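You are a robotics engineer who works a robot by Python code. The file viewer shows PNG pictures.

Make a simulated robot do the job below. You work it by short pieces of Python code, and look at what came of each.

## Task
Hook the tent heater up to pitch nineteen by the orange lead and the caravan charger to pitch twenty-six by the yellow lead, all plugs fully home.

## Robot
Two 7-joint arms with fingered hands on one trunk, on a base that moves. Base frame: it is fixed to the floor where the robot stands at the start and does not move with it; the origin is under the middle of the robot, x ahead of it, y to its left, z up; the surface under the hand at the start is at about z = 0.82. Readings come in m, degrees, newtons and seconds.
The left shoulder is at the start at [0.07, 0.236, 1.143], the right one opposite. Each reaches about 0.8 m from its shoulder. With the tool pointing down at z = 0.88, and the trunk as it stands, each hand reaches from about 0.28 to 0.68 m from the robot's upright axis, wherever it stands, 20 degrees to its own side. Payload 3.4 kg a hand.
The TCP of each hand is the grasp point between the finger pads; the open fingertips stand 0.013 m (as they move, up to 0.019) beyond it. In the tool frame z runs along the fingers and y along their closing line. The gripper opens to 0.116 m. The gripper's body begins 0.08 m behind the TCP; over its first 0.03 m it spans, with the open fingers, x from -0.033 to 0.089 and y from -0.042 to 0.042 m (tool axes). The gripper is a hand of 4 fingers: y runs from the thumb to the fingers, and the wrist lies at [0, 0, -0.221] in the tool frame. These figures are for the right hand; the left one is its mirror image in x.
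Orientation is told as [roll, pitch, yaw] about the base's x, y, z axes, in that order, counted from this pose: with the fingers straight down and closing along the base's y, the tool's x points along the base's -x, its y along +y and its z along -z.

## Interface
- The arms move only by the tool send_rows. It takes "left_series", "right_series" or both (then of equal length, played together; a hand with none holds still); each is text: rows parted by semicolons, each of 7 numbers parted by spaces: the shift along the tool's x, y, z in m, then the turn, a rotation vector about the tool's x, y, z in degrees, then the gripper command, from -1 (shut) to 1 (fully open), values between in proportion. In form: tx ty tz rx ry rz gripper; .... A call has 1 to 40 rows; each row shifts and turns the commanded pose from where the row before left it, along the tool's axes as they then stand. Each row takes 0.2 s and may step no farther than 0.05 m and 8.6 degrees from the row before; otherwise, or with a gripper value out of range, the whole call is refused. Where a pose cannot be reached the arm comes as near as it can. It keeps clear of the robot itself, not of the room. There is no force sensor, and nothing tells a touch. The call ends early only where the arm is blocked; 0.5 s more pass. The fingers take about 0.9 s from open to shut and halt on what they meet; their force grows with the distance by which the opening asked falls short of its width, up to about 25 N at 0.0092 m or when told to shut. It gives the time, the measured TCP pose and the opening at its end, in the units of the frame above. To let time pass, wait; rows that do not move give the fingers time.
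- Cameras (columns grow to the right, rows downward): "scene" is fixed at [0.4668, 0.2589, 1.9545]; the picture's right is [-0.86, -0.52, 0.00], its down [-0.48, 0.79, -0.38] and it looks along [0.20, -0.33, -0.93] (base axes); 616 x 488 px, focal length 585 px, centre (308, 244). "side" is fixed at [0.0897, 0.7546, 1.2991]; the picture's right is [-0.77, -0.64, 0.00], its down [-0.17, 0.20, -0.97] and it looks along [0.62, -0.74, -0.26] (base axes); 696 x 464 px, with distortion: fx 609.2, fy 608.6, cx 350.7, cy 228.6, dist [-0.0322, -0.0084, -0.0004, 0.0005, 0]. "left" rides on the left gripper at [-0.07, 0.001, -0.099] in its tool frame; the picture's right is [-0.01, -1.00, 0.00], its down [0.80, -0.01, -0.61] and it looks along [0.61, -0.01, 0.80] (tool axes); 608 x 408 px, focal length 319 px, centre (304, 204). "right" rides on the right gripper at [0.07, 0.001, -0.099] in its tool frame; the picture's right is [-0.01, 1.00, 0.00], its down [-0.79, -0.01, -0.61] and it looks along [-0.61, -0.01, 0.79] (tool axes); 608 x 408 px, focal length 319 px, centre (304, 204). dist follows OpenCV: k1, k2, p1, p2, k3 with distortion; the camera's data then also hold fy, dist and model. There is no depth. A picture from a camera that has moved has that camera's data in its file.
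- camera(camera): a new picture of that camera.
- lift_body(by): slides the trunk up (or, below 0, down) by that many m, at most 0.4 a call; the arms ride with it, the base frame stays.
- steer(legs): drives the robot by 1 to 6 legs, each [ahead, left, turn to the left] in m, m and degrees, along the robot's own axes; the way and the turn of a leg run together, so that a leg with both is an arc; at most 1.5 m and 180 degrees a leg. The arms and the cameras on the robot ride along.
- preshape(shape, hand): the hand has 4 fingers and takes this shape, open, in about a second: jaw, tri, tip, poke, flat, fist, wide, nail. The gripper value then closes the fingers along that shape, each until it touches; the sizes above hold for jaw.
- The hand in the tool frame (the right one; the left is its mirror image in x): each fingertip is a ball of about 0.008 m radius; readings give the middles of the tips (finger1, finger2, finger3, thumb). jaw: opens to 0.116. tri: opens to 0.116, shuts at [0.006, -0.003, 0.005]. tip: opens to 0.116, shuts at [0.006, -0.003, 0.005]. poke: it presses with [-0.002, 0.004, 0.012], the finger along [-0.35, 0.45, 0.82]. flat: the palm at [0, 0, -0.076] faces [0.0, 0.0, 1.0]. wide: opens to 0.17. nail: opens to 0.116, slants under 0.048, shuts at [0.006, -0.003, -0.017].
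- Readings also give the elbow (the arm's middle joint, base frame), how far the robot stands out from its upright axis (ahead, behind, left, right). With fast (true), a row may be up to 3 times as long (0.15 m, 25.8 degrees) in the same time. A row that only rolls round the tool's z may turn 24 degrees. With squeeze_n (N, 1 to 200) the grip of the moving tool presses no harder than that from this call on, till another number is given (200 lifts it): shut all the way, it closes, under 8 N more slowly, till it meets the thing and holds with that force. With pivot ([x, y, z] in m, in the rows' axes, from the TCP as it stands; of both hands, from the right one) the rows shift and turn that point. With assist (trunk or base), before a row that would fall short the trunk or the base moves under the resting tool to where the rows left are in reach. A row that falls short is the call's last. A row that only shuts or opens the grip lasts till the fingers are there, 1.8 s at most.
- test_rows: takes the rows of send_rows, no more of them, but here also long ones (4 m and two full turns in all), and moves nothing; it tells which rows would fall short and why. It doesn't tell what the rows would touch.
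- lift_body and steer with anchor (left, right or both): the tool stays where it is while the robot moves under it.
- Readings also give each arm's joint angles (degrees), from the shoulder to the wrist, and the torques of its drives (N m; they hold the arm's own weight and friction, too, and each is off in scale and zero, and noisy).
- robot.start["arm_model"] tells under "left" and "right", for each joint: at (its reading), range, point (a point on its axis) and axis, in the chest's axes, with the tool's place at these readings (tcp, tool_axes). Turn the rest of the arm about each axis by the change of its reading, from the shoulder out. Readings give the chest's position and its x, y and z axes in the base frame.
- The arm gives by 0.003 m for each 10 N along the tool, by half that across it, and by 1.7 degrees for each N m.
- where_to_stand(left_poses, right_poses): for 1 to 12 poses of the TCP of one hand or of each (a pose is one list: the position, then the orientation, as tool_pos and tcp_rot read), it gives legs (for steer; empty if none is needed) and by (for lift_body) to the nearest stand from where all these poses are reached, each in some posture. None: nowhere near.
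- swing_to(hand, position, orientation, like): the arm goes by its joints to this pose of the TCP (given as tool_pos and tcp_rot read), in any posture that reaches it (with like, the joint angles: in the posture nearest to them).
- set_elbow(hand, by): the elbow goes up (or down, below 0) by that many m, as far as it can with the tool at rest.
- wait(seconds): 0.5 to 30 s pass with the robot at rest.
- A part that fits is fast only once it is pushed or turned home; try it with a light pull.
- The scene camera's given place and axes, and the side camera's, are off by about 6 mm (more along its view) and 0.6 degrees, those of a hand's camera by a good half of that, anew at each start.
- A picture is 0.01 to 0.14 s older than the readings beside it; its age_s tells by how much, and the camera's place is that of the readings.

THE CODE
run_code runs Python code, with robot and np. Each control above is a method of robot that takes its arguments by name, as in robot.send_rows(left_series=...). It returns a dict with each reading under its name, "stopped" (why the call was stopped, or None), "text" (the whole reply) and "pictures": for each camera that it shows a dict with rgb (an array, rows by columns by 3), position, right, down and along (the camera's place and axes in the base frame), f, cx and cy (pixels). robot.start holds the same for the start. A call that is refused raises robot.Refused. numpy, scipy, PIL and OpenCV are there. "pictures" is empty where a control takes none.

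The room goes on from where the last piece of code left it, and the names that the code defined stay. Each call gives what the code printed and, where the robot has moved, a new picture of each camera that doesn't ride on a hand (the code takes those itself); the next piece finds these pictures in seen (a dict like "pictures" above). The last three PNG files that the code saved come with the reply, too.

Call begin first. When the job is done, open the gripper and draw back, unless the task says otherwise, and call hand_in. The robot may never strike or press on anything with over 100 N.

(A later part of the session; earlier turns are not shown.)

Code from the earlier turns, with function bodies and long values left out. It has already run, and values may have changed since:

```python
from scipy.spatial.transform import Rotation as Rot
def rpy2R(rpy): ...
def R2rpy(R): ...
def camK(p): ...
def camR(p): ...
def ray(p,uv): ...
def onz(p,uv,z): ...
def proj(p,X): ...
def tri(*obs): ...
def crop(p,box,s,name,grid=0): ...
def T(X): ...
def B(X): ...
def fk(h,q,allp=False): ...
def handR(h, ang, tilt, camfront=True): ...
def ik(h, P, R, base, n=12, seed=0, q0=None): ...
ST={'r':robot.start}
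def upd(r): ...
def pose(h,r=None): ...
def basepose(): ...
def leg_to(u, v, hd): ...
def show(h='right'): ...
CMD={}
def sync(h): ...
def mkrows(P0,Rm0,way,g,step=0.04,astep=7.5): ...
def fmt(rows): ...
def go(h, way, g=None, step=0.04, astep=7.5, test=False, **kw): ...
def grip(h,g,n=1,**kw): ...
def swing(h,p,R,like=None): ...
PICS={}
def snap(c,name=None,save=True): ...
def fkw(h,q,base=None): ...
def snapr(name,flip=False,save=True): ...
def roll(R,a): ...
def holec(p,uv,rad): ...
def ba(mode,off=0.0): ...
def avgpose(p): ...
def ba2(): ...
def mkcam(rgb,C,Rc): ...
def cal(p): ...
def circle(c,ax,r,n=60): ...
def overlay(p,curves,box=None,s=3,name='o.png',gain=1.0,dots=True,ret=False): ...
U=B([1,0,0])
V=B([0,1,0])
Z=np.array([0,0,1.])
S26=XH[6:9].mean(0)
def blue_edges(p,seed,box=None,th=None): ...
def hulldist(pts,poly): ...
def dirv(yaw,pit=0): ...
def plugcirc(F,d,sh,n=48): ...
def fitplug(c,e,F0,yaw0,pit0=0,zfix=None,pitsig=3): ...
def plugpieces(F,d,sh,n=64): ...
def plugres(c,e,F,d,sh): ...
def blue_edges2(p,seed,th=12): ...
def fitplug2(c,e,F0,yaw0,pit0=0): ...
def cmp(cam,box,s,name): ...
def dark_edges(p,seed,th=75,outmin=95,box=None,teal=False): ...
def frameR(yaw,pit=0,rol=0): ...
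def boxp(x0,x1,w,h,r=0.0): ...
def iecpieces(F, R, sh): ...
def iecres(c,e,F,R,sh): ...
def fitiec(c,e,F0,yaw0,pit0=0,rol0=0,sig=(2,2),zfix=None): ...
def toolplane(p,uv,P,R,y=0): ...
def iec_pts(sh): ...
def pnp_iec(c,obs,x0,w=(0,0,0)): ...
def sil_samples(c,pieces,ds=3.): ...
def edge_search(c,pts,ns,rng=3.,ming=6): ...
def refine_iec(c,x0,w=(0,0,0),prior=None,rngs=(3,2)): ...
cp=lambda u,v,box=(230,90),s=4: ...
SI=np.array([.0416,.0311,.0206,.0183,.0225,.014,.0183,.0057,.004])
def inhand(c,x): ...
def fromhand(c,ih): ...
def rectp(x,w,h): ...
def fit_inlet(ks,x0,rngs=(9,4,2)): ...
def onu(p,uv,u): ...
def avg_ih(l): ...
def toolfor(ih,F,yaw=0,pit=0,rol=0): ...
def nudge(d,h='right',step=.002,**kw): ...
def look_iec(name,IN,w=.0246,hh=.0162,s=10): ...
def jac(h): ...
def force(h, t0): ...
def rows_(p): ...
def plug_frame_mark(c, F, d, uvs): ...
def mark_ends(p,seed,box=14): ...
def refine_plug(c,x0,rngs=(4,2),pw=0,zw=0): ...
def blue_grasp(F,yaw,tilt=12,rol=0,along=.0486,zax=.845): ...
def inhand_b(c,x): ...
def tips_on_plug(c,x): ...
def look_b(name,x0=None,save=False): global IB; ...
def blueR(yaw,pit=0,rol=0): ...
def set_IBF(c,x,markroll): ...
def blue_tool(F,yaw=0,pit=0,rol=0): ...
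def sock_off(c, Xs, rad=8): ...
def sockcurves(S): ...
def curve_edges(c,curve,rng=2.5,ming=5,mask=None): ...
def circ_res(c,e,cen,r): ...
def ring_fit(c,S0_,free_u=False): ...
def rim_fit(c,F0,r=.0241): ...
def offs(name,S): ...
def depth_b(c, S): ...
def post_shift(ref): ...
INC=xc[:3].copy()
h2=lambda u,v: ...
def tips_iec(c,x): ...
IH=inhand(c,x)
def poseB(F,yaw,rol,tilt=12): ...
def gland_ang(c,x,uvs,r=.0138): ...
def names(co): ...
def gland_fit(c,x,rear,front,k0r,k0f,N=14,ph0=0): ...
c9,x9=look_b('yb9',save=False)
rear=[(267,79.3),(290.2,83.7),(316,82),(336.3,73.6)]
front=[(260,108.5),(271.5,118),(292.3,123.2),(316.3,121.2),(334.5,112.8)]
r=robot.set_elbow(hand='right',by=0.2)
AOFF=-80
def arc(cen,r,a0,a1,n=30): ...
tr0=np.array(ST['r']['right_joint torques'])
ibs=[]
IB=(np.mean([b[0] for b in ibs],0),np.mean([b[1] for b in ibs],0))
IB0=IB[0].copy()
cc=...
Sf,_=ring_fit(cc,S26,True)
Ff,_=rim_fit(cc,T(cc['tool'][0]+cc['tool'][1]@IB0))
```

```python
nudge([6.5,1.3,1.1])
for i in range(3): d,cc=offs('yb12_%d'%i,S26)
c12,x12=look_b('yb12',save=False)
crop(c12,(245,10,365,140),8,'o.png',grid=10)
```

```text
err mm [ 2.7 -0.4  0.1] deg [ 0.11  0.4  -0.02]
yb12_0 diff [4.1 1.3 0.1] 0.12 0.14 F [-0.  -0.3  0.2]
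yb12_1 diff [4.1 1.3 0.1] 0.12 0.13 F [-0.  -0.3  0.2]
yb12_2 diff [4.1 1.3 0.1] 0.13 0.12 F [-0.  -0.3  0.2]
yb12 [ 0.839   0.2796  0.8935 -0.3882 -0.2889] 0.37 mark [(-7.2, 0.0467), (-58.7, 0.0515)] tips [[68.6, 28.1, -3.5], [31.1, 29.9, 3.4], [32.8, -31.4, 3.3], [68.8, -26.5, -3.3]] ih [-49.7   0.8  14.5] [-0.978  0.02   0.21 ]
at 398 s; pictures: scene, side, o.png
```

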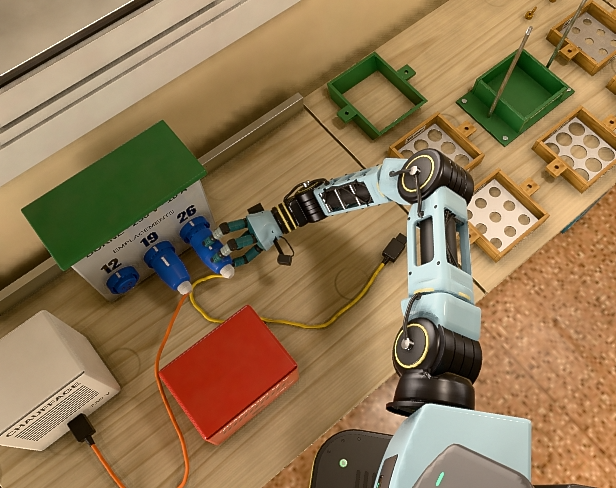

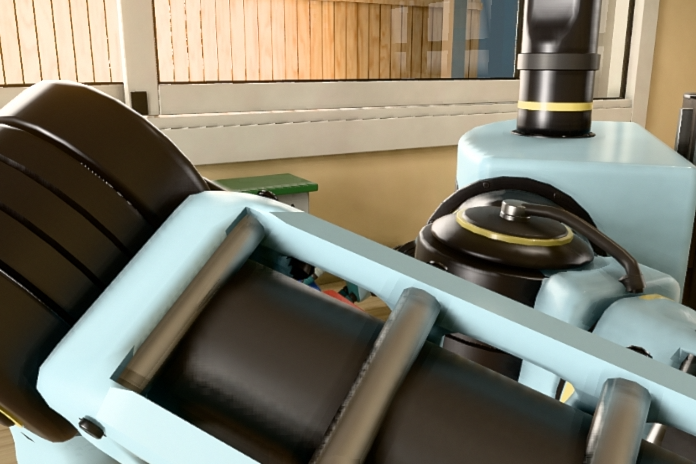

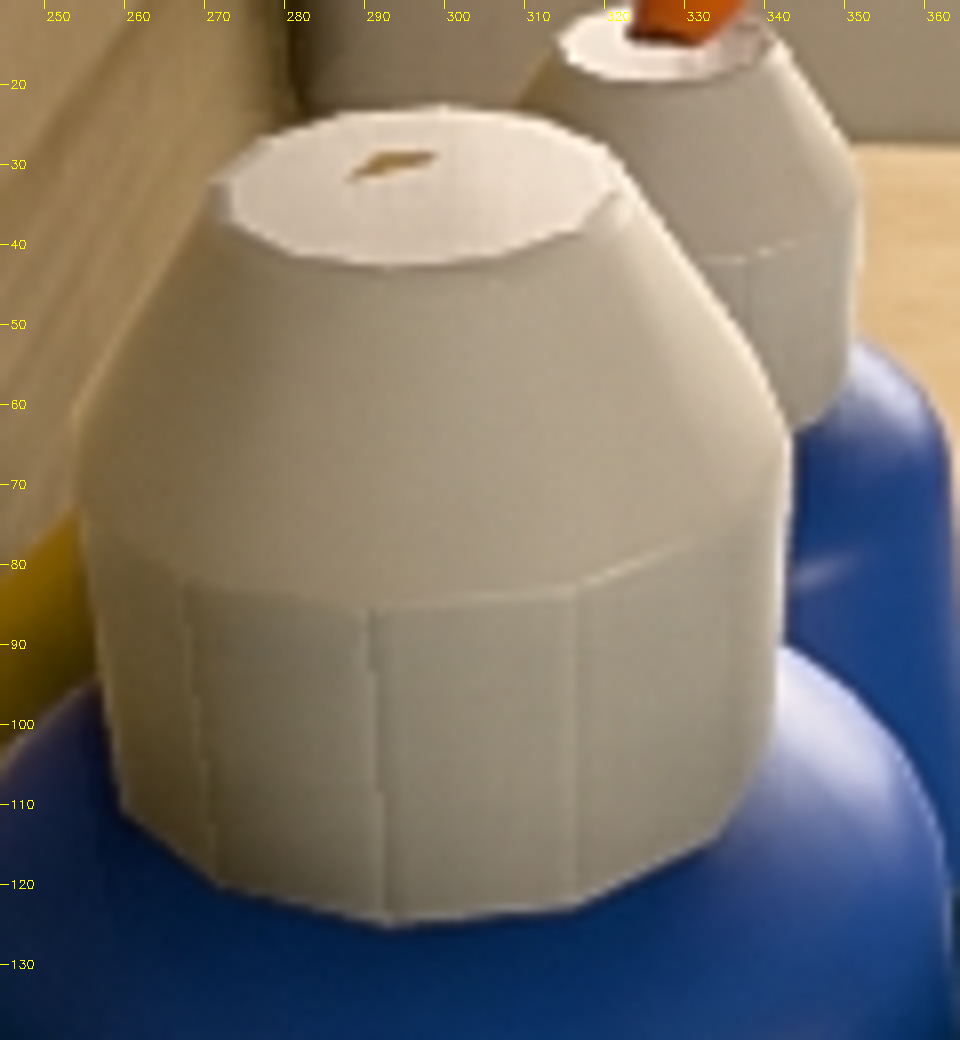

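```python
rear=[(267,82),(290.3,85.8),(316.3,83.3),(336,74.8)]; front=[(259.8,110.5),(271.5,120),(292.6,125.2),(316.5,123),(334.3,114.2)]
print(gland_fit(c12,x12,rear,front,-1,-2,12,ph0=-90))
for k in range(4):
    nudge([0.4,d[1]*.9,d[2]*.9])
    ds=[offs('yb13_%d'%i,S26)[0] for i in range(2)]; d=np.mean(ds,0)
    if max(abs(d[1]),abs(d[2]))<0.3: break
c13,x13=look_b('yb13',save=False)
```

```text
(array([-89.0006,   0.0127,   0.0999,   0.0881,  -0.0001,  -0.0001]), np.float64(0.2180104689307051))
err mm [ 2.1 -0.3  0.6] deg [ 0.11  0.4  -0.02]
yb13_0 diff [ 4.  -0.7 -1.1] 0.12 0.12 F [-0.4 -1.  -0.1]
yb13_1 diff [ 3.9 -0.7 -1.2] 0.11 0.11 F [-0.4 -1.  -0.1]
err mm [ 2.3 -1.  -0.2] deg [ 0.11  0.4  -0.02]
yb13_0 diff [3.9 0.8 0.5] 0.12 0.11 F [ 0.1 -1.  -0.1]
yb13_1 diff [3.9 0.8 0.5] 0.12 0.11 F [ 0.1 -1.  -0.1]
err mm [2.2 1.5 0.2] deg [ 0.11  0.4  -0.02]
yb13_0 diff [ 4.3 -1.3  0.3] 0.12 0.14 F [-0.3 -1.6  0.3]
yb13_1 diff [ 4.3 -1.2  0.3] 0.11 0.13 F [-0.3 -1.6  0.3]
err mm [2.9 0.1 1.3] deg [ 0.11  0.4  -0.02]
yb13_0 diff [ 3.4  0.2 -0.7] 0.12 0.11 F [-0.3 -1.8  0.9]
yb13_1 diff [ 3.4  0.2 -0.7] 0.12 0.12 F [-0.3 -1.8  0.9]
yb13 [ 0.8401  0.2804  0.8948 -0.2046 -0.2825] 0.31 mark [(-32.0, 0.0581), (-27.6, 0.0678)] tips [[68.4, 28.1, -3.7], [30.9, 29.9, 3.2], [32.7, -31.3, 3.2], [68.7, -26.5, -3.5]] ih [-49.6   0.8  14.5] [-0.977  0.02   0.212]
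at 401 s; pictures: scene, side
```

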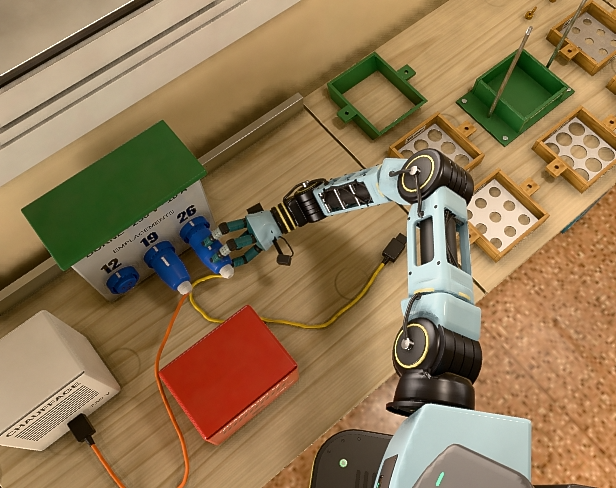

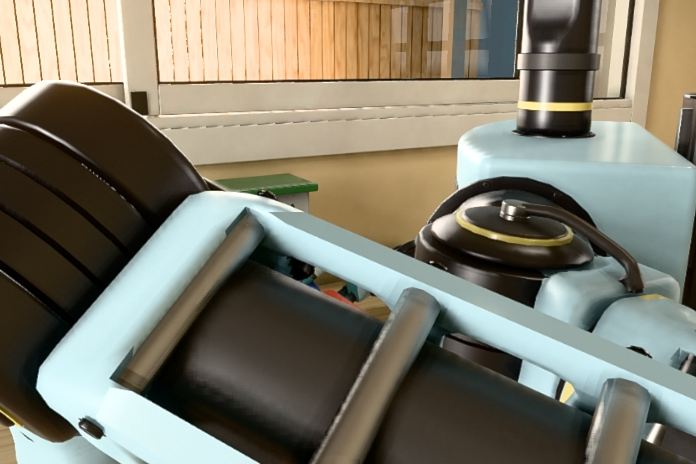

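```python
Pc,Rc_=CMD['right']
go('right',[(T(Pc)+np.array([.0012,.00045,-.0002]),Rot.from_rotvec(U*np.radians(1.0)).as_matrix()@Rc_)],step=.002)
d,cc=offs('yb14',S26)
for k in range(5):
    nudge([2,0,0]); d,cc=offs('yb14_%d'%k,S26)
    if force('right',tr0)[0]>5: break
overlay(cc,[],box=(235,200,385,350),s=6,name='o.png',gain=1.5)
```

```text
err mm [ 1.   0.2 -0.1] deg [-0.1  -0.18  0.09]
yb14 diff [ 2.4  0.1 -0.3] 0.12 0.12 F [-0.1 -0.8 -0.2]
err mm [0.3 0.9 0.9] deg [-0.08 -0.08  0.09]
yb14_0 diff [ 1.5  0.2 -0.4] 0.11 0.15 F [ 2.9 -0.5  0.6]
err mm [ 0.6  0.1 -1. ] deg [-0.1  -0.18 -0.11]
yb14_1 diff [-1.4  0.7  0. ] 0.09 0.12 F [ 0.1 -0.5 -0. ]
err mm [ 1.8  0.6 -0.2] deg [ 0.22  0.36 -0.1 ]
yb14_2 diff [-3.   0.8 -0.1] 0.12 0.16 F [ 1.3  0.6 -0.1]
err mm [ 1.5 -0.6  0.1] deg [ 0.3   0.24 -0.1 ]
yb14_3 diff [-5.9  1.4 -0.3] 0.12 0.11 F [ 0.   0.4 -0.8]
err mm [ 1.9 -1.  -0. ] deg [ 0.3   0.24 -0.2 ]
yb14_4 diff [-7.2  1.5 -0.4] 0.11 0.12 F [0.9 0.2 1.8]
at 405 s; pictures: scene, side, o.png
```

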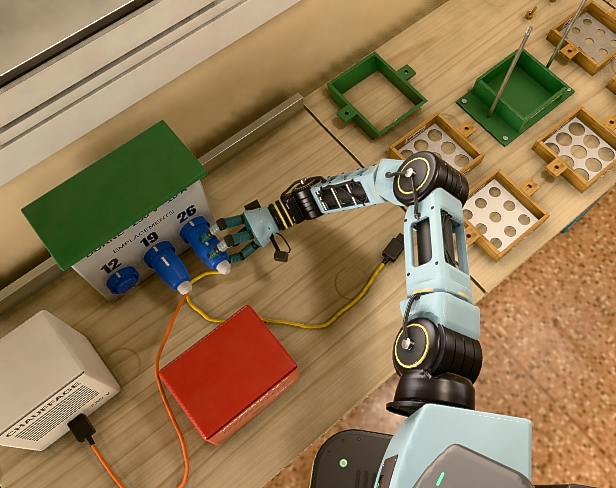

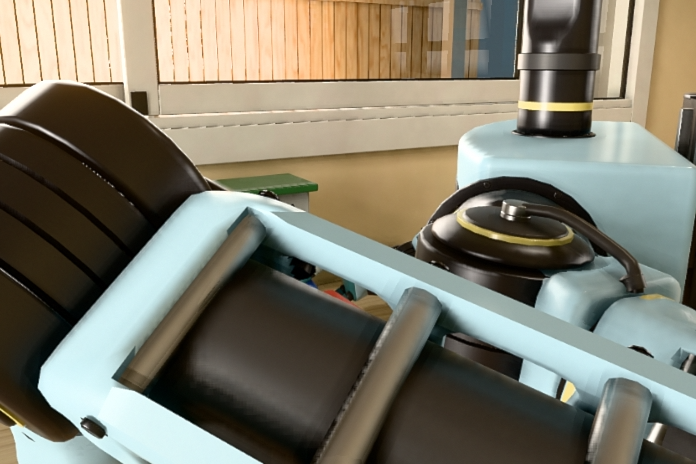

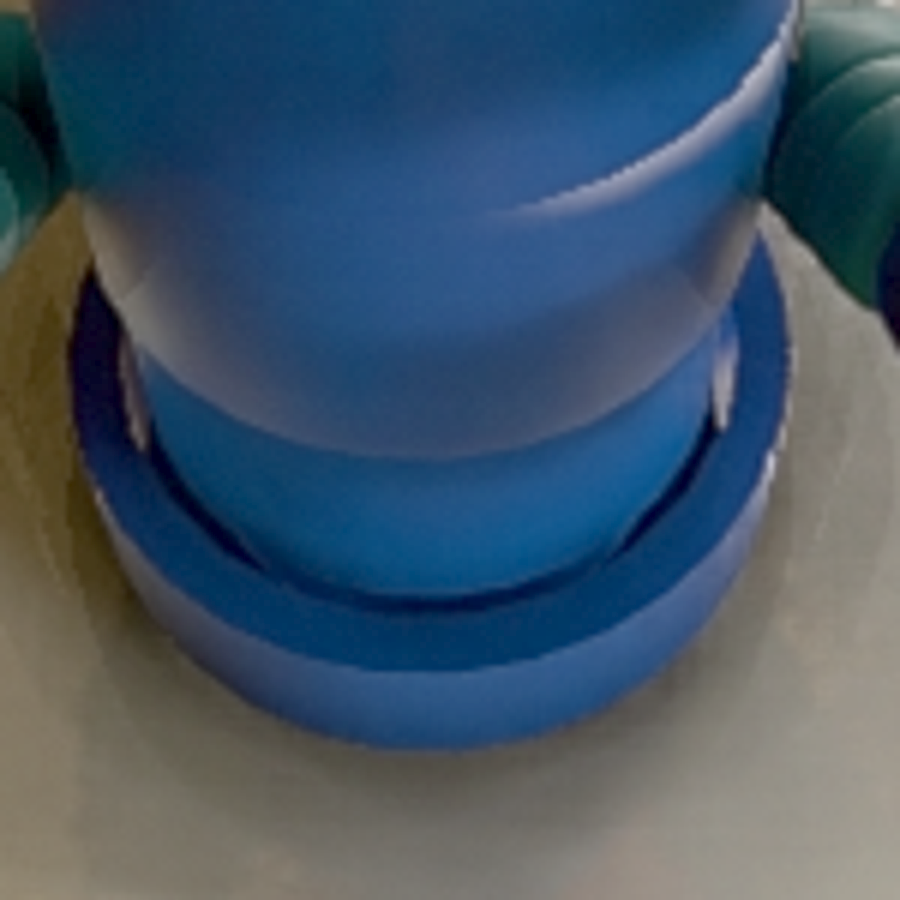

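```python
def depth_now(name):
    snapr(name,save=False); c=cal(PICS[name]); P,R=c['tool']; F0=T(P+R@IB0)
    Sf,e1=ring_fit(c,S26,True); f=force('right',tr0)
    print(name,'depth by hand',((F0-Sf)*1000).round(1),'ring',Sf.round(4),round(e1,2),'F',f,'open',ST['r']['right_opening']); return f,c
nudge([2,0.4,0]); f,cc=depth_now('yb15')
for k in range(12):
    nudge([2,0,0]); f,cc=depth_now('yb15_%d'%k)
    if f[0]>22: break
overlay(cc,[],box=(215,10,395,350),s=3,name='o.png',gain=1.5)
overlay(cal(PICS['b17']),[],box=(215,10,395,350),s=3,name='o2.png',gain=1.5)
```

```text
err mm [ 1.3 -1.3  0.2] deg [ 0.32  0.34 -0.2 ]
yb15 depth by hand [ 9.7 -0.9  0.6] ring [0.8426 0.2799 0.8942] 0.12 F [1.4 2.3 1.4] open 0.0421
err mm [ 0.8 -2.1  0.8] deg [ 0.42  0.32 -0.2 ]
yb15_0 depth by hand [10.8 -1.   0.4] ring [0.843  0.28   0.8942] 0.11 F [0.4 1.3 0.3] open 0.0419
err mm [ 2.1 -0.5  0.3] deg [ 0.18  0.17 -0.3 ]
yb15_1 depth by hand [12.7 -1.2  0.4] ring [0.8442 0.2802 0.8942] 0.11 F [0.8 1.1 0.6] open 0.0419
err mm [ 1.8 -1.8  0.1] deg [ 0.16  0.07 -0.2 ]
yb15_2 depth by hand [14.7 -1.3  0.2] ring [0.8431 0.2799 0.8939] 0.12 F [ 1.   1.  -1.4] open 0.0419
err mm [ 1.6 -0.5 -0.1] deg [ 0.16  0.07 -0.2 ]
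yb15_3 depth by hand [16.9 -1.4  0.2] ring [0.8436 0.2809 0.894 ] 0.16 F [ 2.   2.  -2.2] open 0.0419
err mm [ 1.6 -0.7 -0.1] deg [ 0.16  0.07 -0.2 ]
yb15_4 depth by hand [18.6 -1.3  0.1] ring [0.8431 0.2807 0.894 ] 0.12 F [ 1.3  0.9 -1.7] open 0.0419
err mm [ 1.4 -0.5  0.3] deg [ 0.23 -0.05 -0.  ]
yb15_5 depth by hand [19.6 -1.7  0.4] ring [0.844  0.2814 0.894 ] 0.13 F [ 3.   0.7 -1.9] open 0.0418
err mm [-0.6 -1.1  0.4] deg [0.26 0.05 0.1 ]
yb15_6 depth by hand [19.8 -2.   0.5] ring [0.8441 0.2806 0.8936] 0.12 F [ 6.5  3.1 -1.5] open 0.0418
err mm [-2.6 -1.1  0.4] deg [0.35 0.02 0.1 ]
yb15_7 depth by hand [20.5 -1.7  0.4] ring [0.8434 0.2803 0.8937] 0.13 F [ 8.   3.8 -1.7] open 0.0418
err mm [-4.8 -2.   0.5] deg [ 0.33 -0.07  0.2 ]
yb15_8 depth by hand [20.  -1.8  0.6] ring [0.8435 0.2798 0.8944] 0.14 F [13.7  4.1 -2.6] open 0.0418
err mm [-6.7 -2.   0.5] deg [ 0.31 -0.17  0.3 ]
yb15_9 depth by hand [20.2 -1.7  0.6] ring [0.8435 0.2799 0.8944] 0.14 F [16.9  5.1 -2.5] open 0.0418
err mm [-8.5 -2.   0.6] deg [ 0.14 -0.03  0.5 ]
yb15_10 depth by hand [19.  -2.1  0.9] ring [0.8449 0.2816 0.8944] 0.18 F [22.6  4.8  0. ] open 0.0418
at 412 s; pictures: scene, side, o.png, o2.png
```

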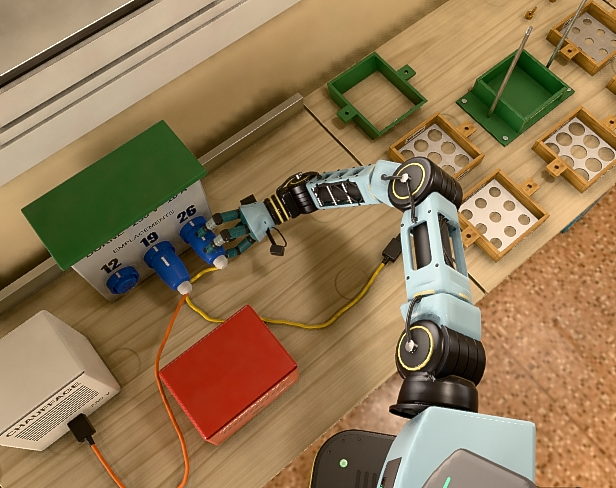

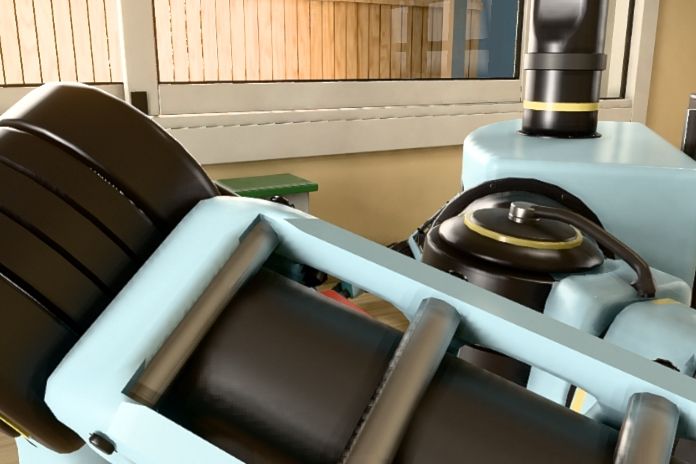

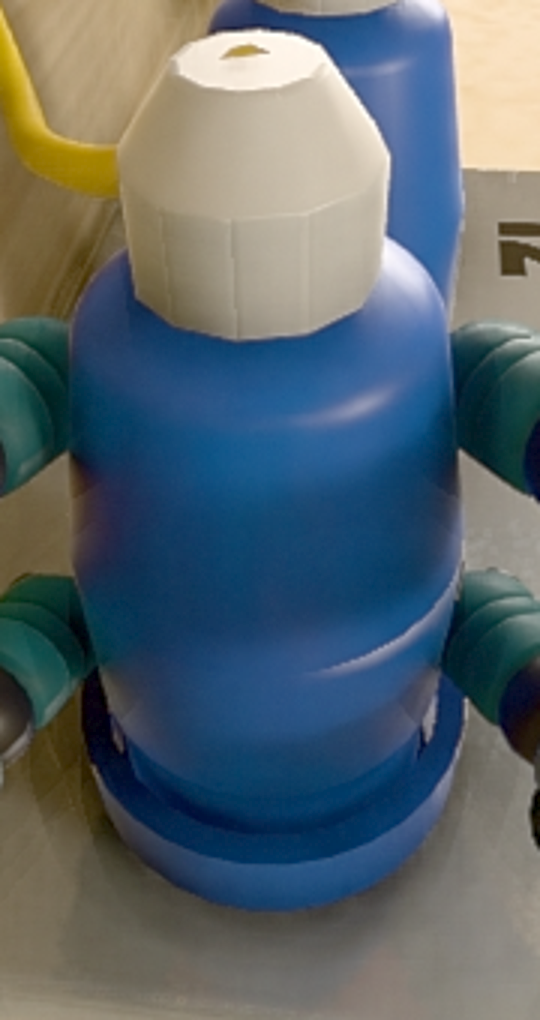

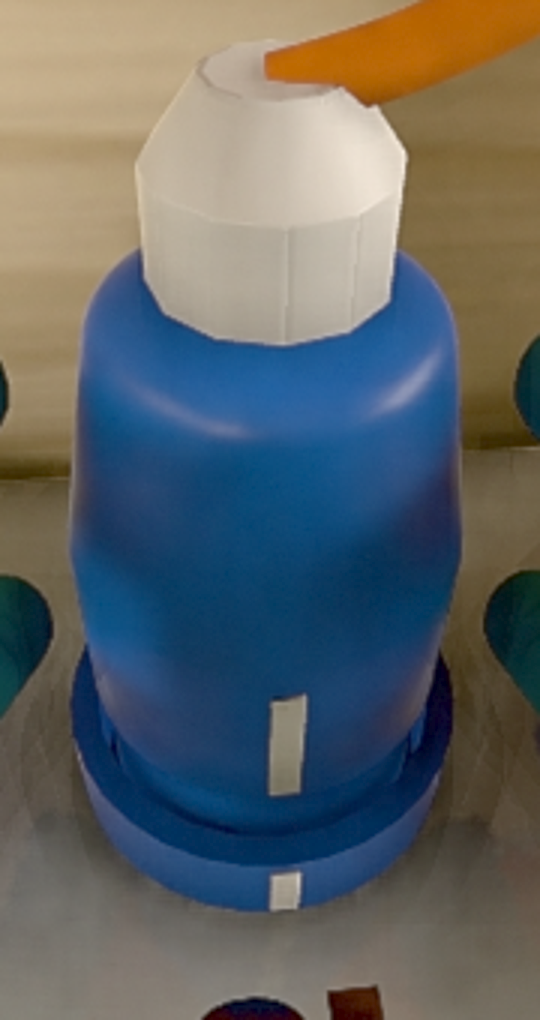

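```python
for k in range(3):
    nudge([2,0,0]); f,cc=depth_now('yb16_%d'%k)
    if f[0]>33: break
back=(T(CMD['right'][0]-pose('right')[0])*1000)[0]; print('lead',back)
nudge([-back-1.5,0,0]); f,cc=depth_now('yb17')
for k in range(4):
    nudge([-1.5,0,0]); f,cc=depth_now('yb17_%d'%k)
    if f[0]<-8: break
```

```text
err mm [-10.4  -1.8   0.6] deg [0.35 0.03 0.5 ]
yb16_0 depth by hand [19.4 -1.8  0.8] ring [0.8445 0.2815 0.8945] 0.14 F [26.9  5.4  0.4] open 0.0426
err mm [-12.4  -1.    1.2] deg [ 0.43 -0.09  0.5 ]
yb16_1 depth by hand [17.9 -2.3  1.3] ring [0.8461 0.2824 0.8944] 0.14 F [31.9  4.9  0.9] open 0.0426
err mm [-14.3  -1.    1.2] deg [ 0.43 -0.09  0.5 ]
yb16_2 depth by hand [20.1 -1.5  0.7] ring [0.8444 0.2809 0.8948] 0.16 F [36.   5.6  0.9] open 0.0426
lead 14.301924942114734
err mm [ 1.  -1.8 -0.1] deg [ 0.35  0.02 -0.  ]
yb17 depth by hand [19.5 -1.9  0.5] ring [0.8437 0.2806 0.8943] 0.13 F [ 3.8  1.9 -1.9] open 0.0426
err mm [ 2.3 -1.7 -0.1] deg [ 0.45  0.   -0.1 ]
yb17_0 depth by hand [19.4 -2.   0.5] ring [0.8438 0.2806 0.8943] 0.13 F [ 0.4  2.  -2.9] open 0.0426
err mm [ 3.7 -1.8 -0.1] deg [ 0.55 -0.02 -0.1 ]
yb17_1 depth by hand [19.3 -2.   0.4] ring [0.8437 0.2805 0.8941] 0.12 F [-3.   1.2 -3.5] open 0.0426
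err mm [ 5.  -1.8 -0.2] deg [ 0.55 -0.02 -0.2 ]
yb17_2 depth by hand [18.8 -2.2  0.5] ring [0.8444 0.2811 0.8938] 0.12 F [-7.4  1.8 -4.3] open 0.0426
err mm [ 6.4 -1.7 -0.1] deg [ 0.57  0.08 -0.4 ]
yb17_3 depth by hand [19.2 -2.1  0.4] ring [0.8432 0.2805 0.8934] 0.12 F [-11.1   2.2  -3. ] open 0.0429
at 417 s; pictures: scene, side
```

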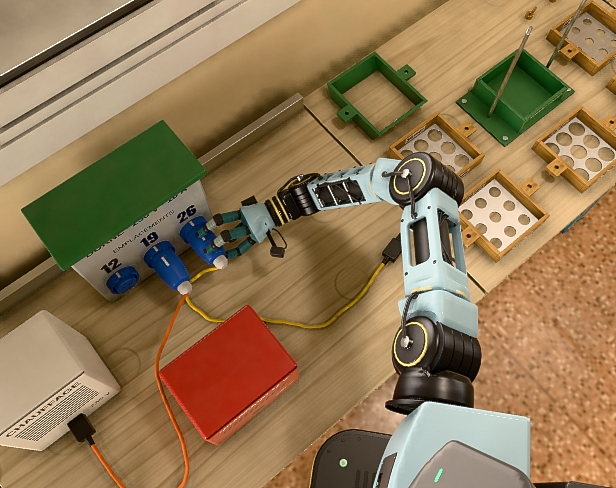

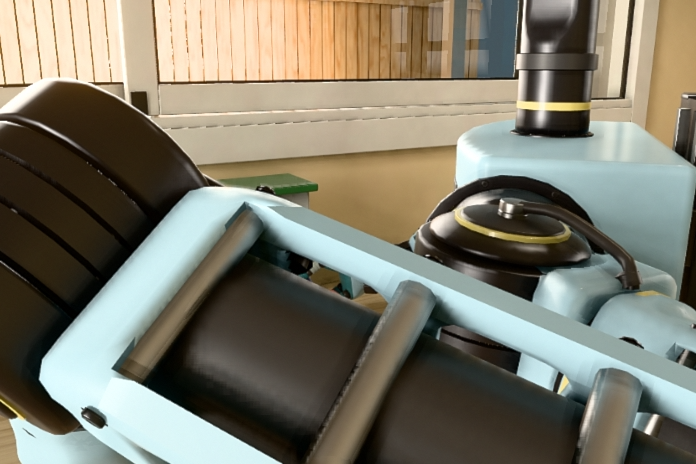

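```python
nudge([14,-0.5,0.3],step=.003); f,cc=depth_now('yb18')
nudge([-8,-1,0],step=.003); f,cc=depth_now('yb19')
grip('right',0.2,3)
snapr('yb20',save=False)
Pc,Rc_=CMD['right']
go('right',[(T(Pc-Rc_[:,2]*0.05)+np.array([-.003,0,0]),None),(T(Pc-Rc_[:,2]*0.075)+np.array([-.01,0,0.01]),None)],step=.012); show()
snapr('yb21')
c=cal(PICS['yb21']); xx,er=refine_plug(c,np.array([.864,.2795,.894,0,0]),rngs=(4,2)); print(xx,er,ring_fit(c,S26,True))
```

```text
err mm [-6.5 -1.2 -0.2] deg [0.49 0.2  0.3 ]
yb18 depth by hand [20.2 -1.5  0.6] ring [0.8434 0.2805 0.894 ] 0.13 F [19.6  3.5  1.9] open 0.0433
err mm [ 1.  -0.3 -0.2] deg [ 0.47  0.1  -0.  ]
yb19 depth by hand [19.9 -1.8  0.5] ring [0.8436 0.2801 0.8937] 0.13 F [ 5.6 -0.3  2. ] open 0.0433
opening 0.0686 [[0.0191, 0.0427, 0.0041], [-0.0189, 0.0431, 0.004], [-0.019, -0.0432, 0.0049], [0.0187, -0.043, 0.0045]]
err mm [1.7 1.5 0.6] deg [ 0.22  0.36 -0.2 ]
right T [0.7866 0.2053 0.917 ] z [ 0.218  0.966 -0.139] x [-0.976  0.22  -0.005] open 0.0686 q [33.0, 96.6, -87.3, 81.3, 39.0, 65.8, 36.1] elbow [ 0.541 -0.037  1.181] base [ 0.15   0.298 41.6  ] chest z 1.1766 t 423.1
[ 0.8626  0.2837  0.8952  6.1705 -0.8568] 0.48591748037623006 (array([0.8441, 0.2819, 0.8946]), np.float64(0.15233930649632793))
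at 423 s; pictures: scene, side, yb21.png
```

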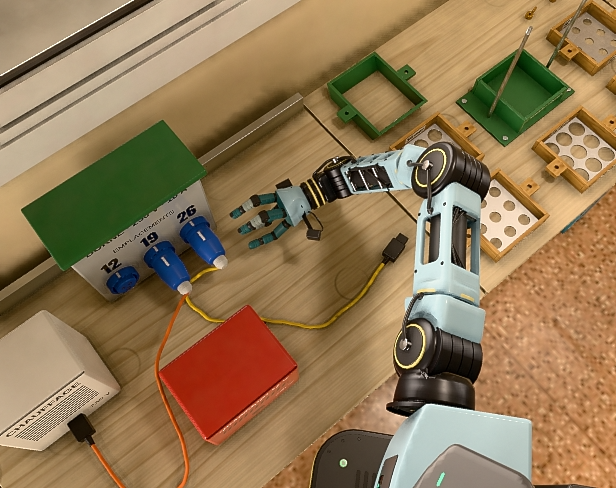

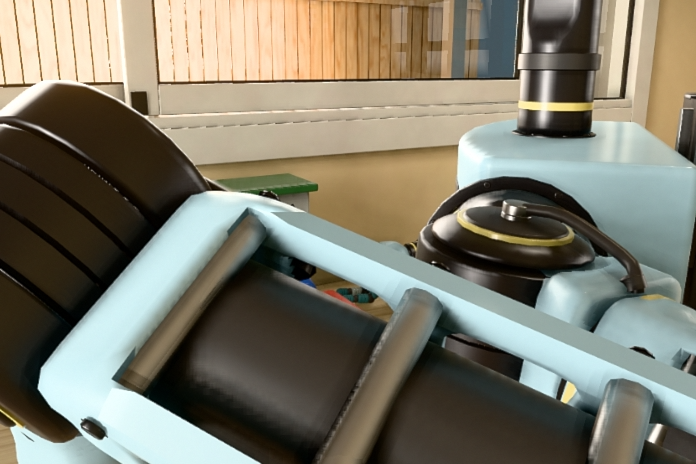

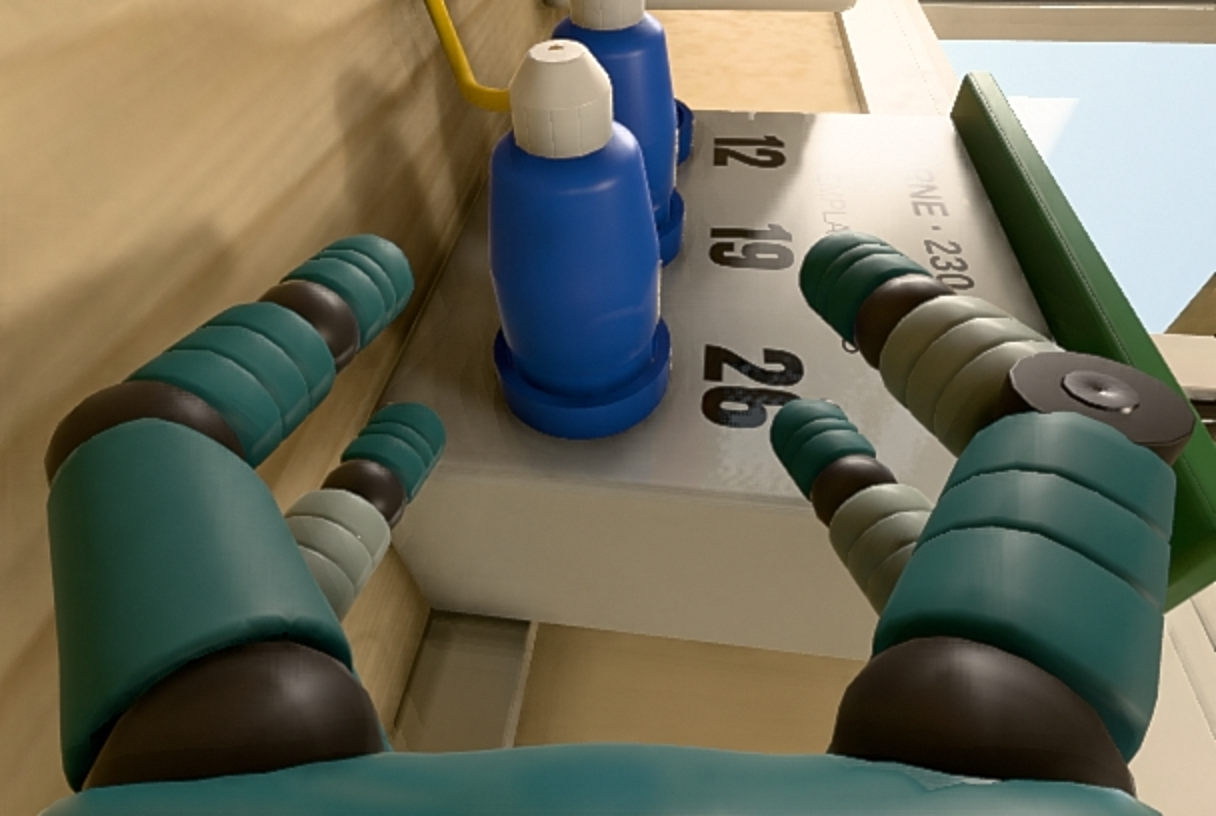

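```python
Rn=handR('right',-8,12,False)
Rmid=Rot.from_rotvec(U*np.radians(45)).as_matrix()@Rn
way=[((0.74,0.15,0.97),None),((0.74,0.12,1.0),Rmid),((0.747,0.11,1.0),Rn)]
print(go('right',way,test=True))
go('right',way,g=0.0,step=.03,astep=6); show()
upd(robot.lift_body(by=0.14)); sync('right'); sync('left'); show()
crop(snap('scene'),(110,190,250,330),6,'o.png')
```

```text
every row is in reach
right fingertips at the last pose, as now bent (base frame): [[0.746, -0.106, 0.992], [0.779, -0.124, 1.0], [0.738, -0.2, 0.999], [0.705, -0.182, 0.992]]
err mm [ 1.8 -0.3 -2. ] deg [ 0.03  0.2  -0.3 ]
right T [0.7488 0.1097 0.998 ] z [ 0.202 -0.03  -0.979] x [-0.969  0.141 -0.204] open 0.0581 q [5.9, 146.8, -43.1, 117.2, -47.0, 39.9, 126.6] elbow [0.466 0.04  1.397] base [ 0.15   0.298 41.6  ] chest z 1.1752 t 427.9
right T [0.7493 0.1101 1.1383] z [ 0.202 -0.03  -0.979] x [-0.969  0.141 -0.204] open 0.0581 q [6.2, 146.4, -43.0, 117.1, -47.6, 40.3, 127.0] elbow [0.468 0.037 1.532] base [ 0.15   0.298 41.6  ] chest z 1.3135 t 430.3
at 430 s; pictures: scene, side, o.png
```

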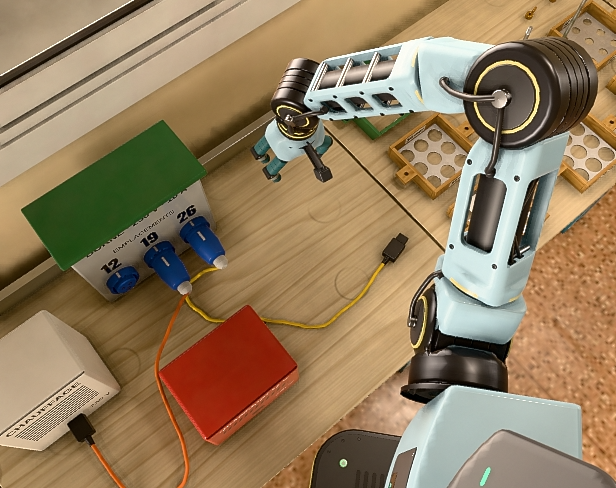

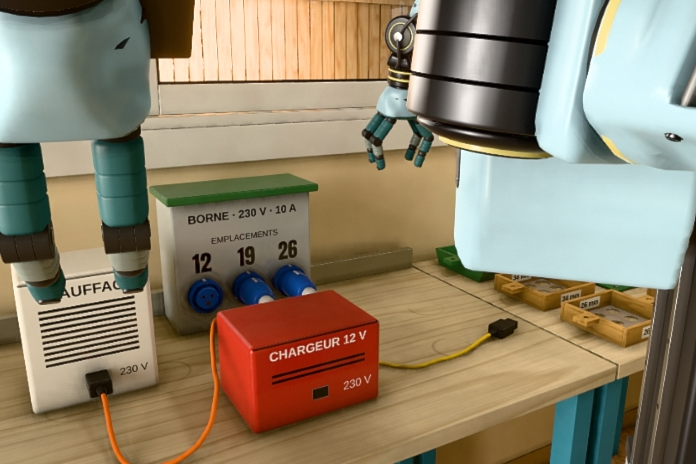

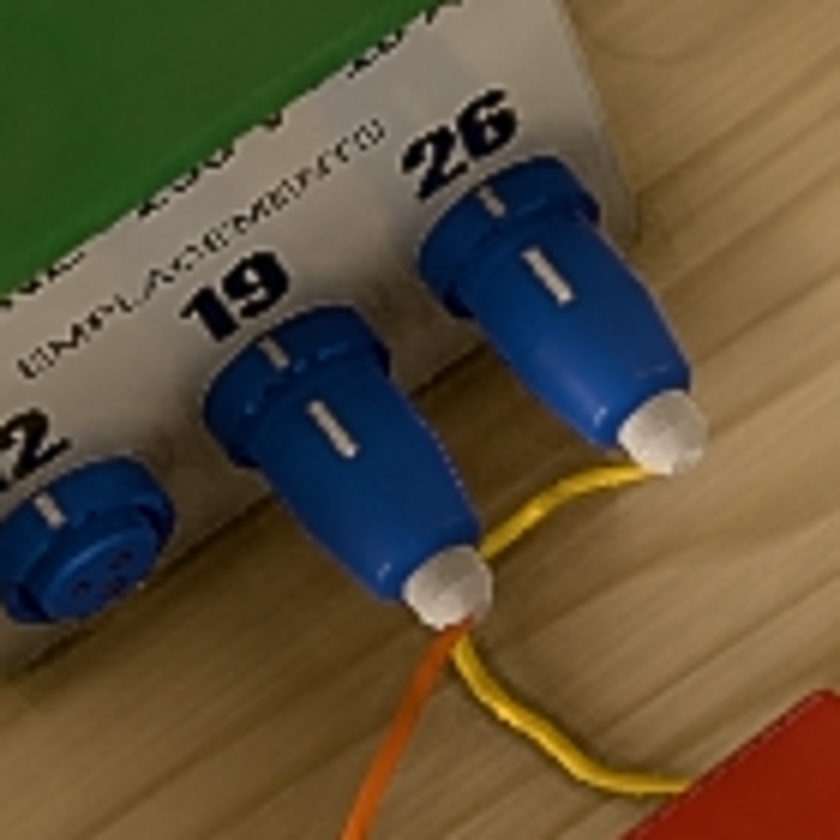

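```python
lg=leg_to(0.035,0.47,0); print(lg)
upd(robot.steer(legs=[lg[0]])); lg=leg_to(0.035,0.47,0); upd(robot.steer(legs=[lg[1]])); sync('right'); sync('left'); show(); show('left')
print(SI,INC,IH)
```

```text
[[0.02844503970047456, 0.20511758700258736, 0.0], [0.0, 0.0, -41.6]]
right T [ 0.375  -0.0678  1.1403] z [ 0.135 -0.154 -0.979] x [-0.645  0.737 -0.204] open 0.0581 q [6.4, 146.4, -43.0, 117.1, -47.6, 40.4, 127.0] elbow [0.113 0.061 1.531] base [0.042 0.464 0.8  ] chest z 1.3142 t 435.1
left T [0.3056 0.7768 1.2518] z [ 0.481 -0.575 -0.661] x [-0.766 -0.643  0.002] open 0.0932 q [96.3, 140.6, -72.2, 143.0, -40.0, 72.8, -47.2] elbow [-0.091  0.892  1.3  ] base [0.042 0.464 0.8  ] chest z 1.3142 t 435.1
[0.0416 0.0311 0.0206 0.0183 0.0225 0.014  0.0183 0.0057 0.004 ] [0.504  0.3957 0.859 ] (array([-0.0311,  0.0006,  0.0111]), array([[-0.9822,  0.0129, -0.1874],
       [ 0.0104,  0.9998,  0.0142],
       [ 0.1875,  0.012 , -0.9822]]))
at 435 s; pictures: scene, side
```

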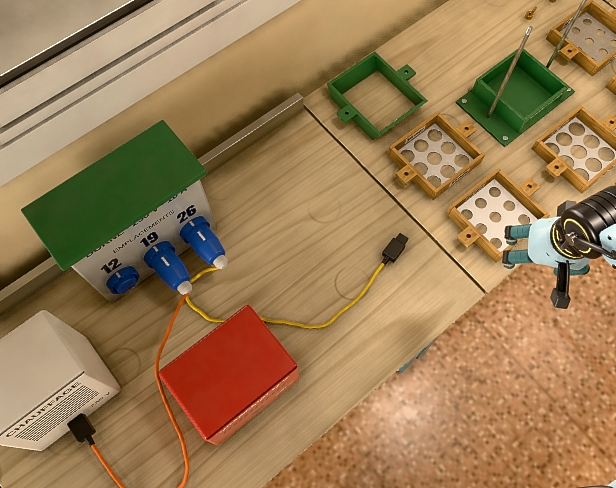

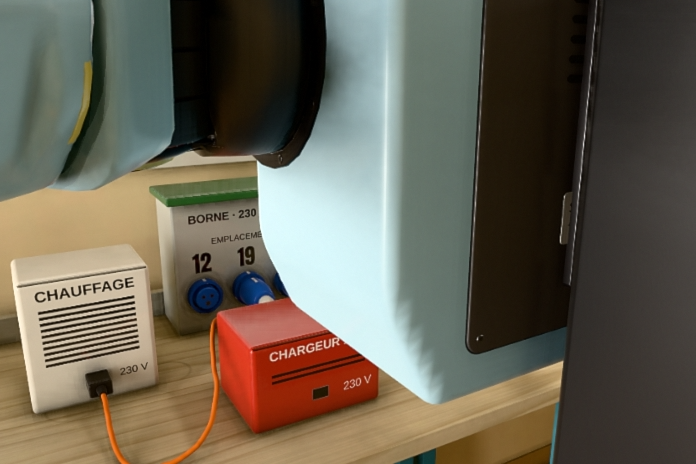

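```python
Rn=handR('right',-80,9,False)
bp=basepose(); 
sol=ik('right',B((0.56,0.0,1.12)),Rn,(*bp,1.314),n=2,q0=[95,58,-99,67,81,-85,3]); print(sol)
qg=sol[0][1]; qn=np.array(ST['r']['right_joint angles'])
for t in np.linspace(0,1,7): print(fkw('right',qn+(qg-qn)*t)[0].round(2))
if qg[5]<0:
    try: swing('right',(0.56,0.0,1.12),Rn,like=qg)
    except robot.Refused as e_: print('refused',e_)
```

```text
[(22.0, array([ 95.,  66., -93.,  79.,  83., -93.,   3.]), array([ 0.25, -0.01,  1.33])), (22.0, array([ 95.,  66., -92.,  79.,  83., -93.,   3.]), array([ 0.25, -0.01,  1.32]))]
[ 0.37 -0.07  1.14]
[ 0.48 -0.09  1.18]
[ 0.53 -0.16  1.22]
[ 0.54 -0.22  1.2 ]
[ 0.55 -0.21  1.13]
[ 0.57 -0.11  1.09]
[0.56 0.   1.12]
right T [0.5612 0.0002 1.1206] z [ 0.025 -0.151 -0.988] x [-0.172  0.973 -0.153] open 0.0583 q [88.8, 66.7, -84.6, 79.4, 79.9, -94.8, 3.0] elbow [ 0.252 -0.013  1.318] base [0.042 0.464 0.8  ] chest z 1.318 t 439.0
at 439 s; pictures: scene, side
```

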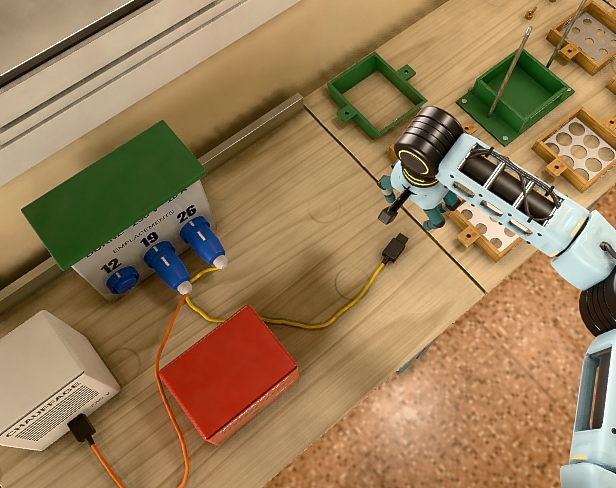

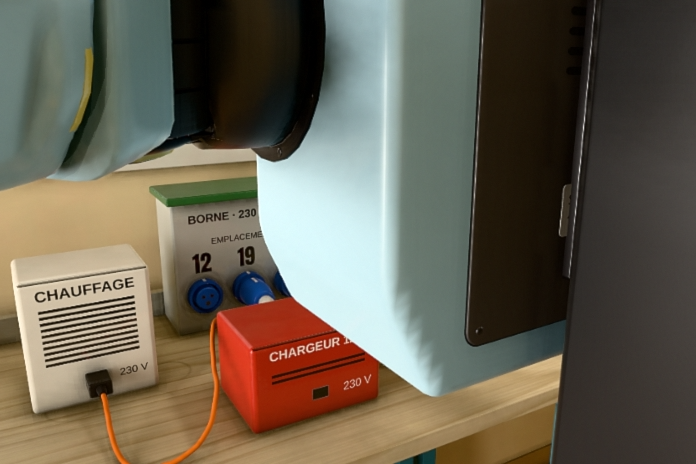

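```python
upd(robot.lift_body(by=-0.14)); sync('right'); sync('left')
co=cal(PICS['r_now']); xo,er,_=refine_iec(co,np.array([.587,-.04,.8303,-80,0,0]),w=(2,1,1),rngs=(10,6,3,2)); print(xo,er)
Fi=xo[:3]; yaw_i=xo[3]
def iec_grasp(F,yaw,back=.0345,z=.8385,tilt=9):
    p_=np.array(F)-back*T(dirv(yaw)); p_[2]=z; return p_,handR('right',yaw,tilt,False)
Pg,Rg=iec_grasp(Fi,yaw_i)
go('right',[(Pg+np.array([0,0,.045]),Rg)],g=-0.1,step=.025); show()
snapr('yi1'); ci=cal(PICS['yi1']); xi,er,_=refine_iec(ci,xo,w=(2,1,1),prior=np.r_[xo[:2],.8303,xo[3],0,0],rngs=(8,4,2)); print(xi,er)
overlay(ci,iecpieces(B(xi[:3]),frameR(*xi[3:6]),SI),box=(230,20,380,230),s=5,name='o.png',gain=1.5)
```

```text
[  0.5895  -0.0439   0.83   -77.6529  -0.2532   0.1348] 0.313804578844497
err mm [-3.4 -1.2  0.1] deg [-0.41  0.01  0.14]
right T [ 0.5788 -0.0113  0.8836] z [ 0.034 -0.16  -0.987] x [-0.214  0.963 -0.163] open 0.0523 q [78.8, 61.8, -87.7, 70.3, 78.1, -80.8, -1.3] elbow [0.272 0.005 1.15 ] base [0.042 0.464 0.8  ] chest z 1.1795 t 442.8
[  0.5893  -0.0433   0.8304 -76.344   -1.2134  -0.0207] 0.24018821342630758
at 443 s; pictures: scene, side, yi1.png, o.png
```

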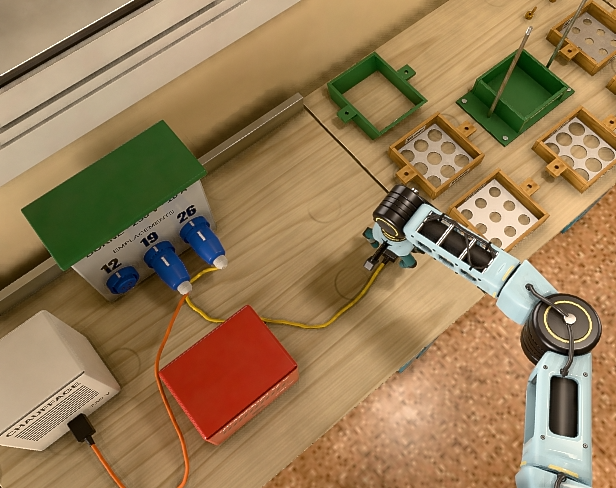

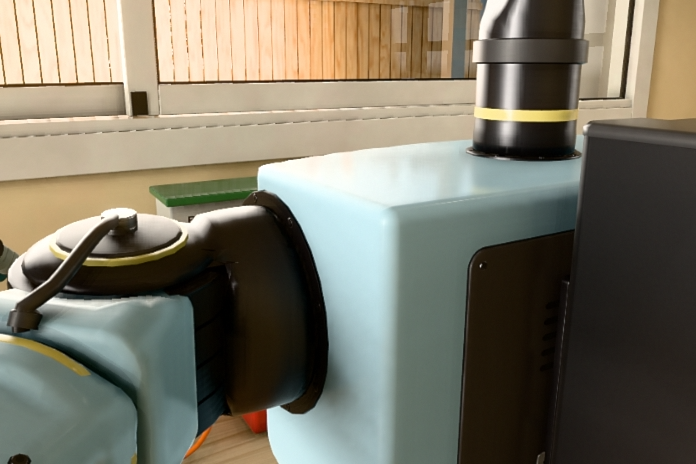

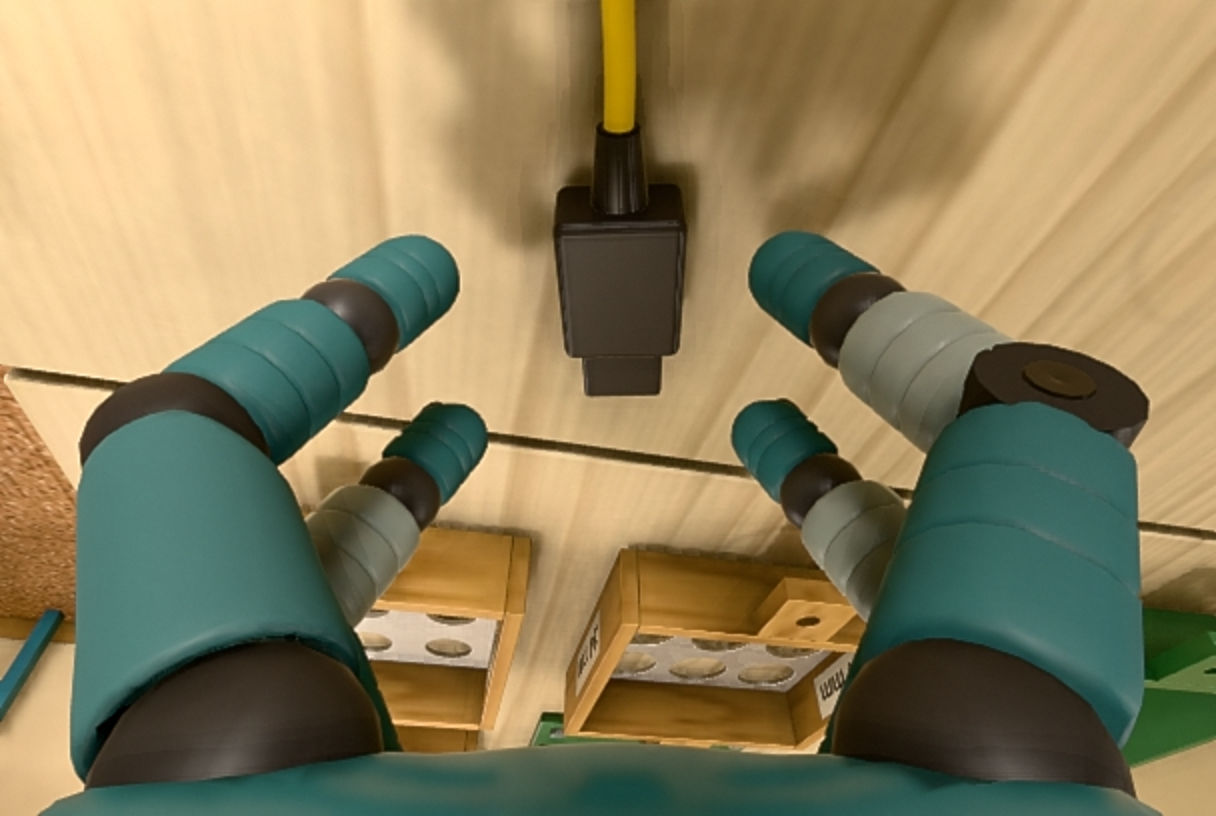

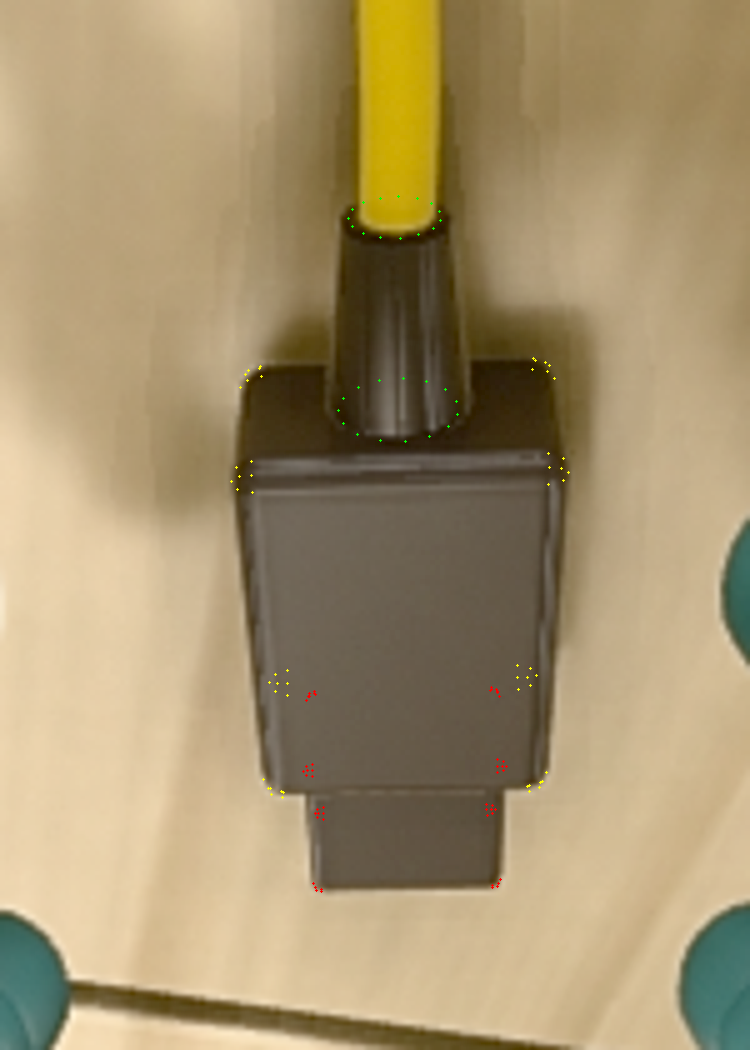

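```python
sync('right')
Pg,Rg=iec_grasp(xi[:3],xi[3])
go('right',[(Pg+np.array([0,0,.008]),Rg)],step=.012)
def look_i(name,x0,w=(2,1,1),prior=None):
    snapr(name,save=False); c_=cal(PICS[name]); x_,er,_=refine_iec(c_,x0,w=w,prior=prior,rngs=(5,3,2)); print(name,x_,round(er,2),'tips',tips_iec(c_,x_)); return c_,x_
ci,xi2=look_i('yi2',xi,prior=np.r_[xi[:2],.8303,xi[3],0,0])
tp=np.array(tips_iec(ci,xi2)); m=tp.mean(0); want=np.array([-33.7,0,3.2]); dd=(want-m); print('mean',m,'corr',dd)
ddT=T(frameR(xi2[3])@dd); print(ddT)
```

```text
err mm [2.9 2.7 0.7] deg [ 0.02 -0.1   0.06]
yi2 [  0.5904  -0.0424   0.8318 -76.3042  -0.722   -0.348 ] 0.25 tips [[-53.4, 36.1, 8.2], [-16.3, 35.8, 14.4], [-15.1, -31.7, 14.5], [-52.7, -31.6, 8.0]]
mean [-34.375   2.15   11.275] corr [ 0.675 -2.15  -8.075]
[-1.929  -1.1649 -8.075 ]
at 444 s; pictures: scene, side
```

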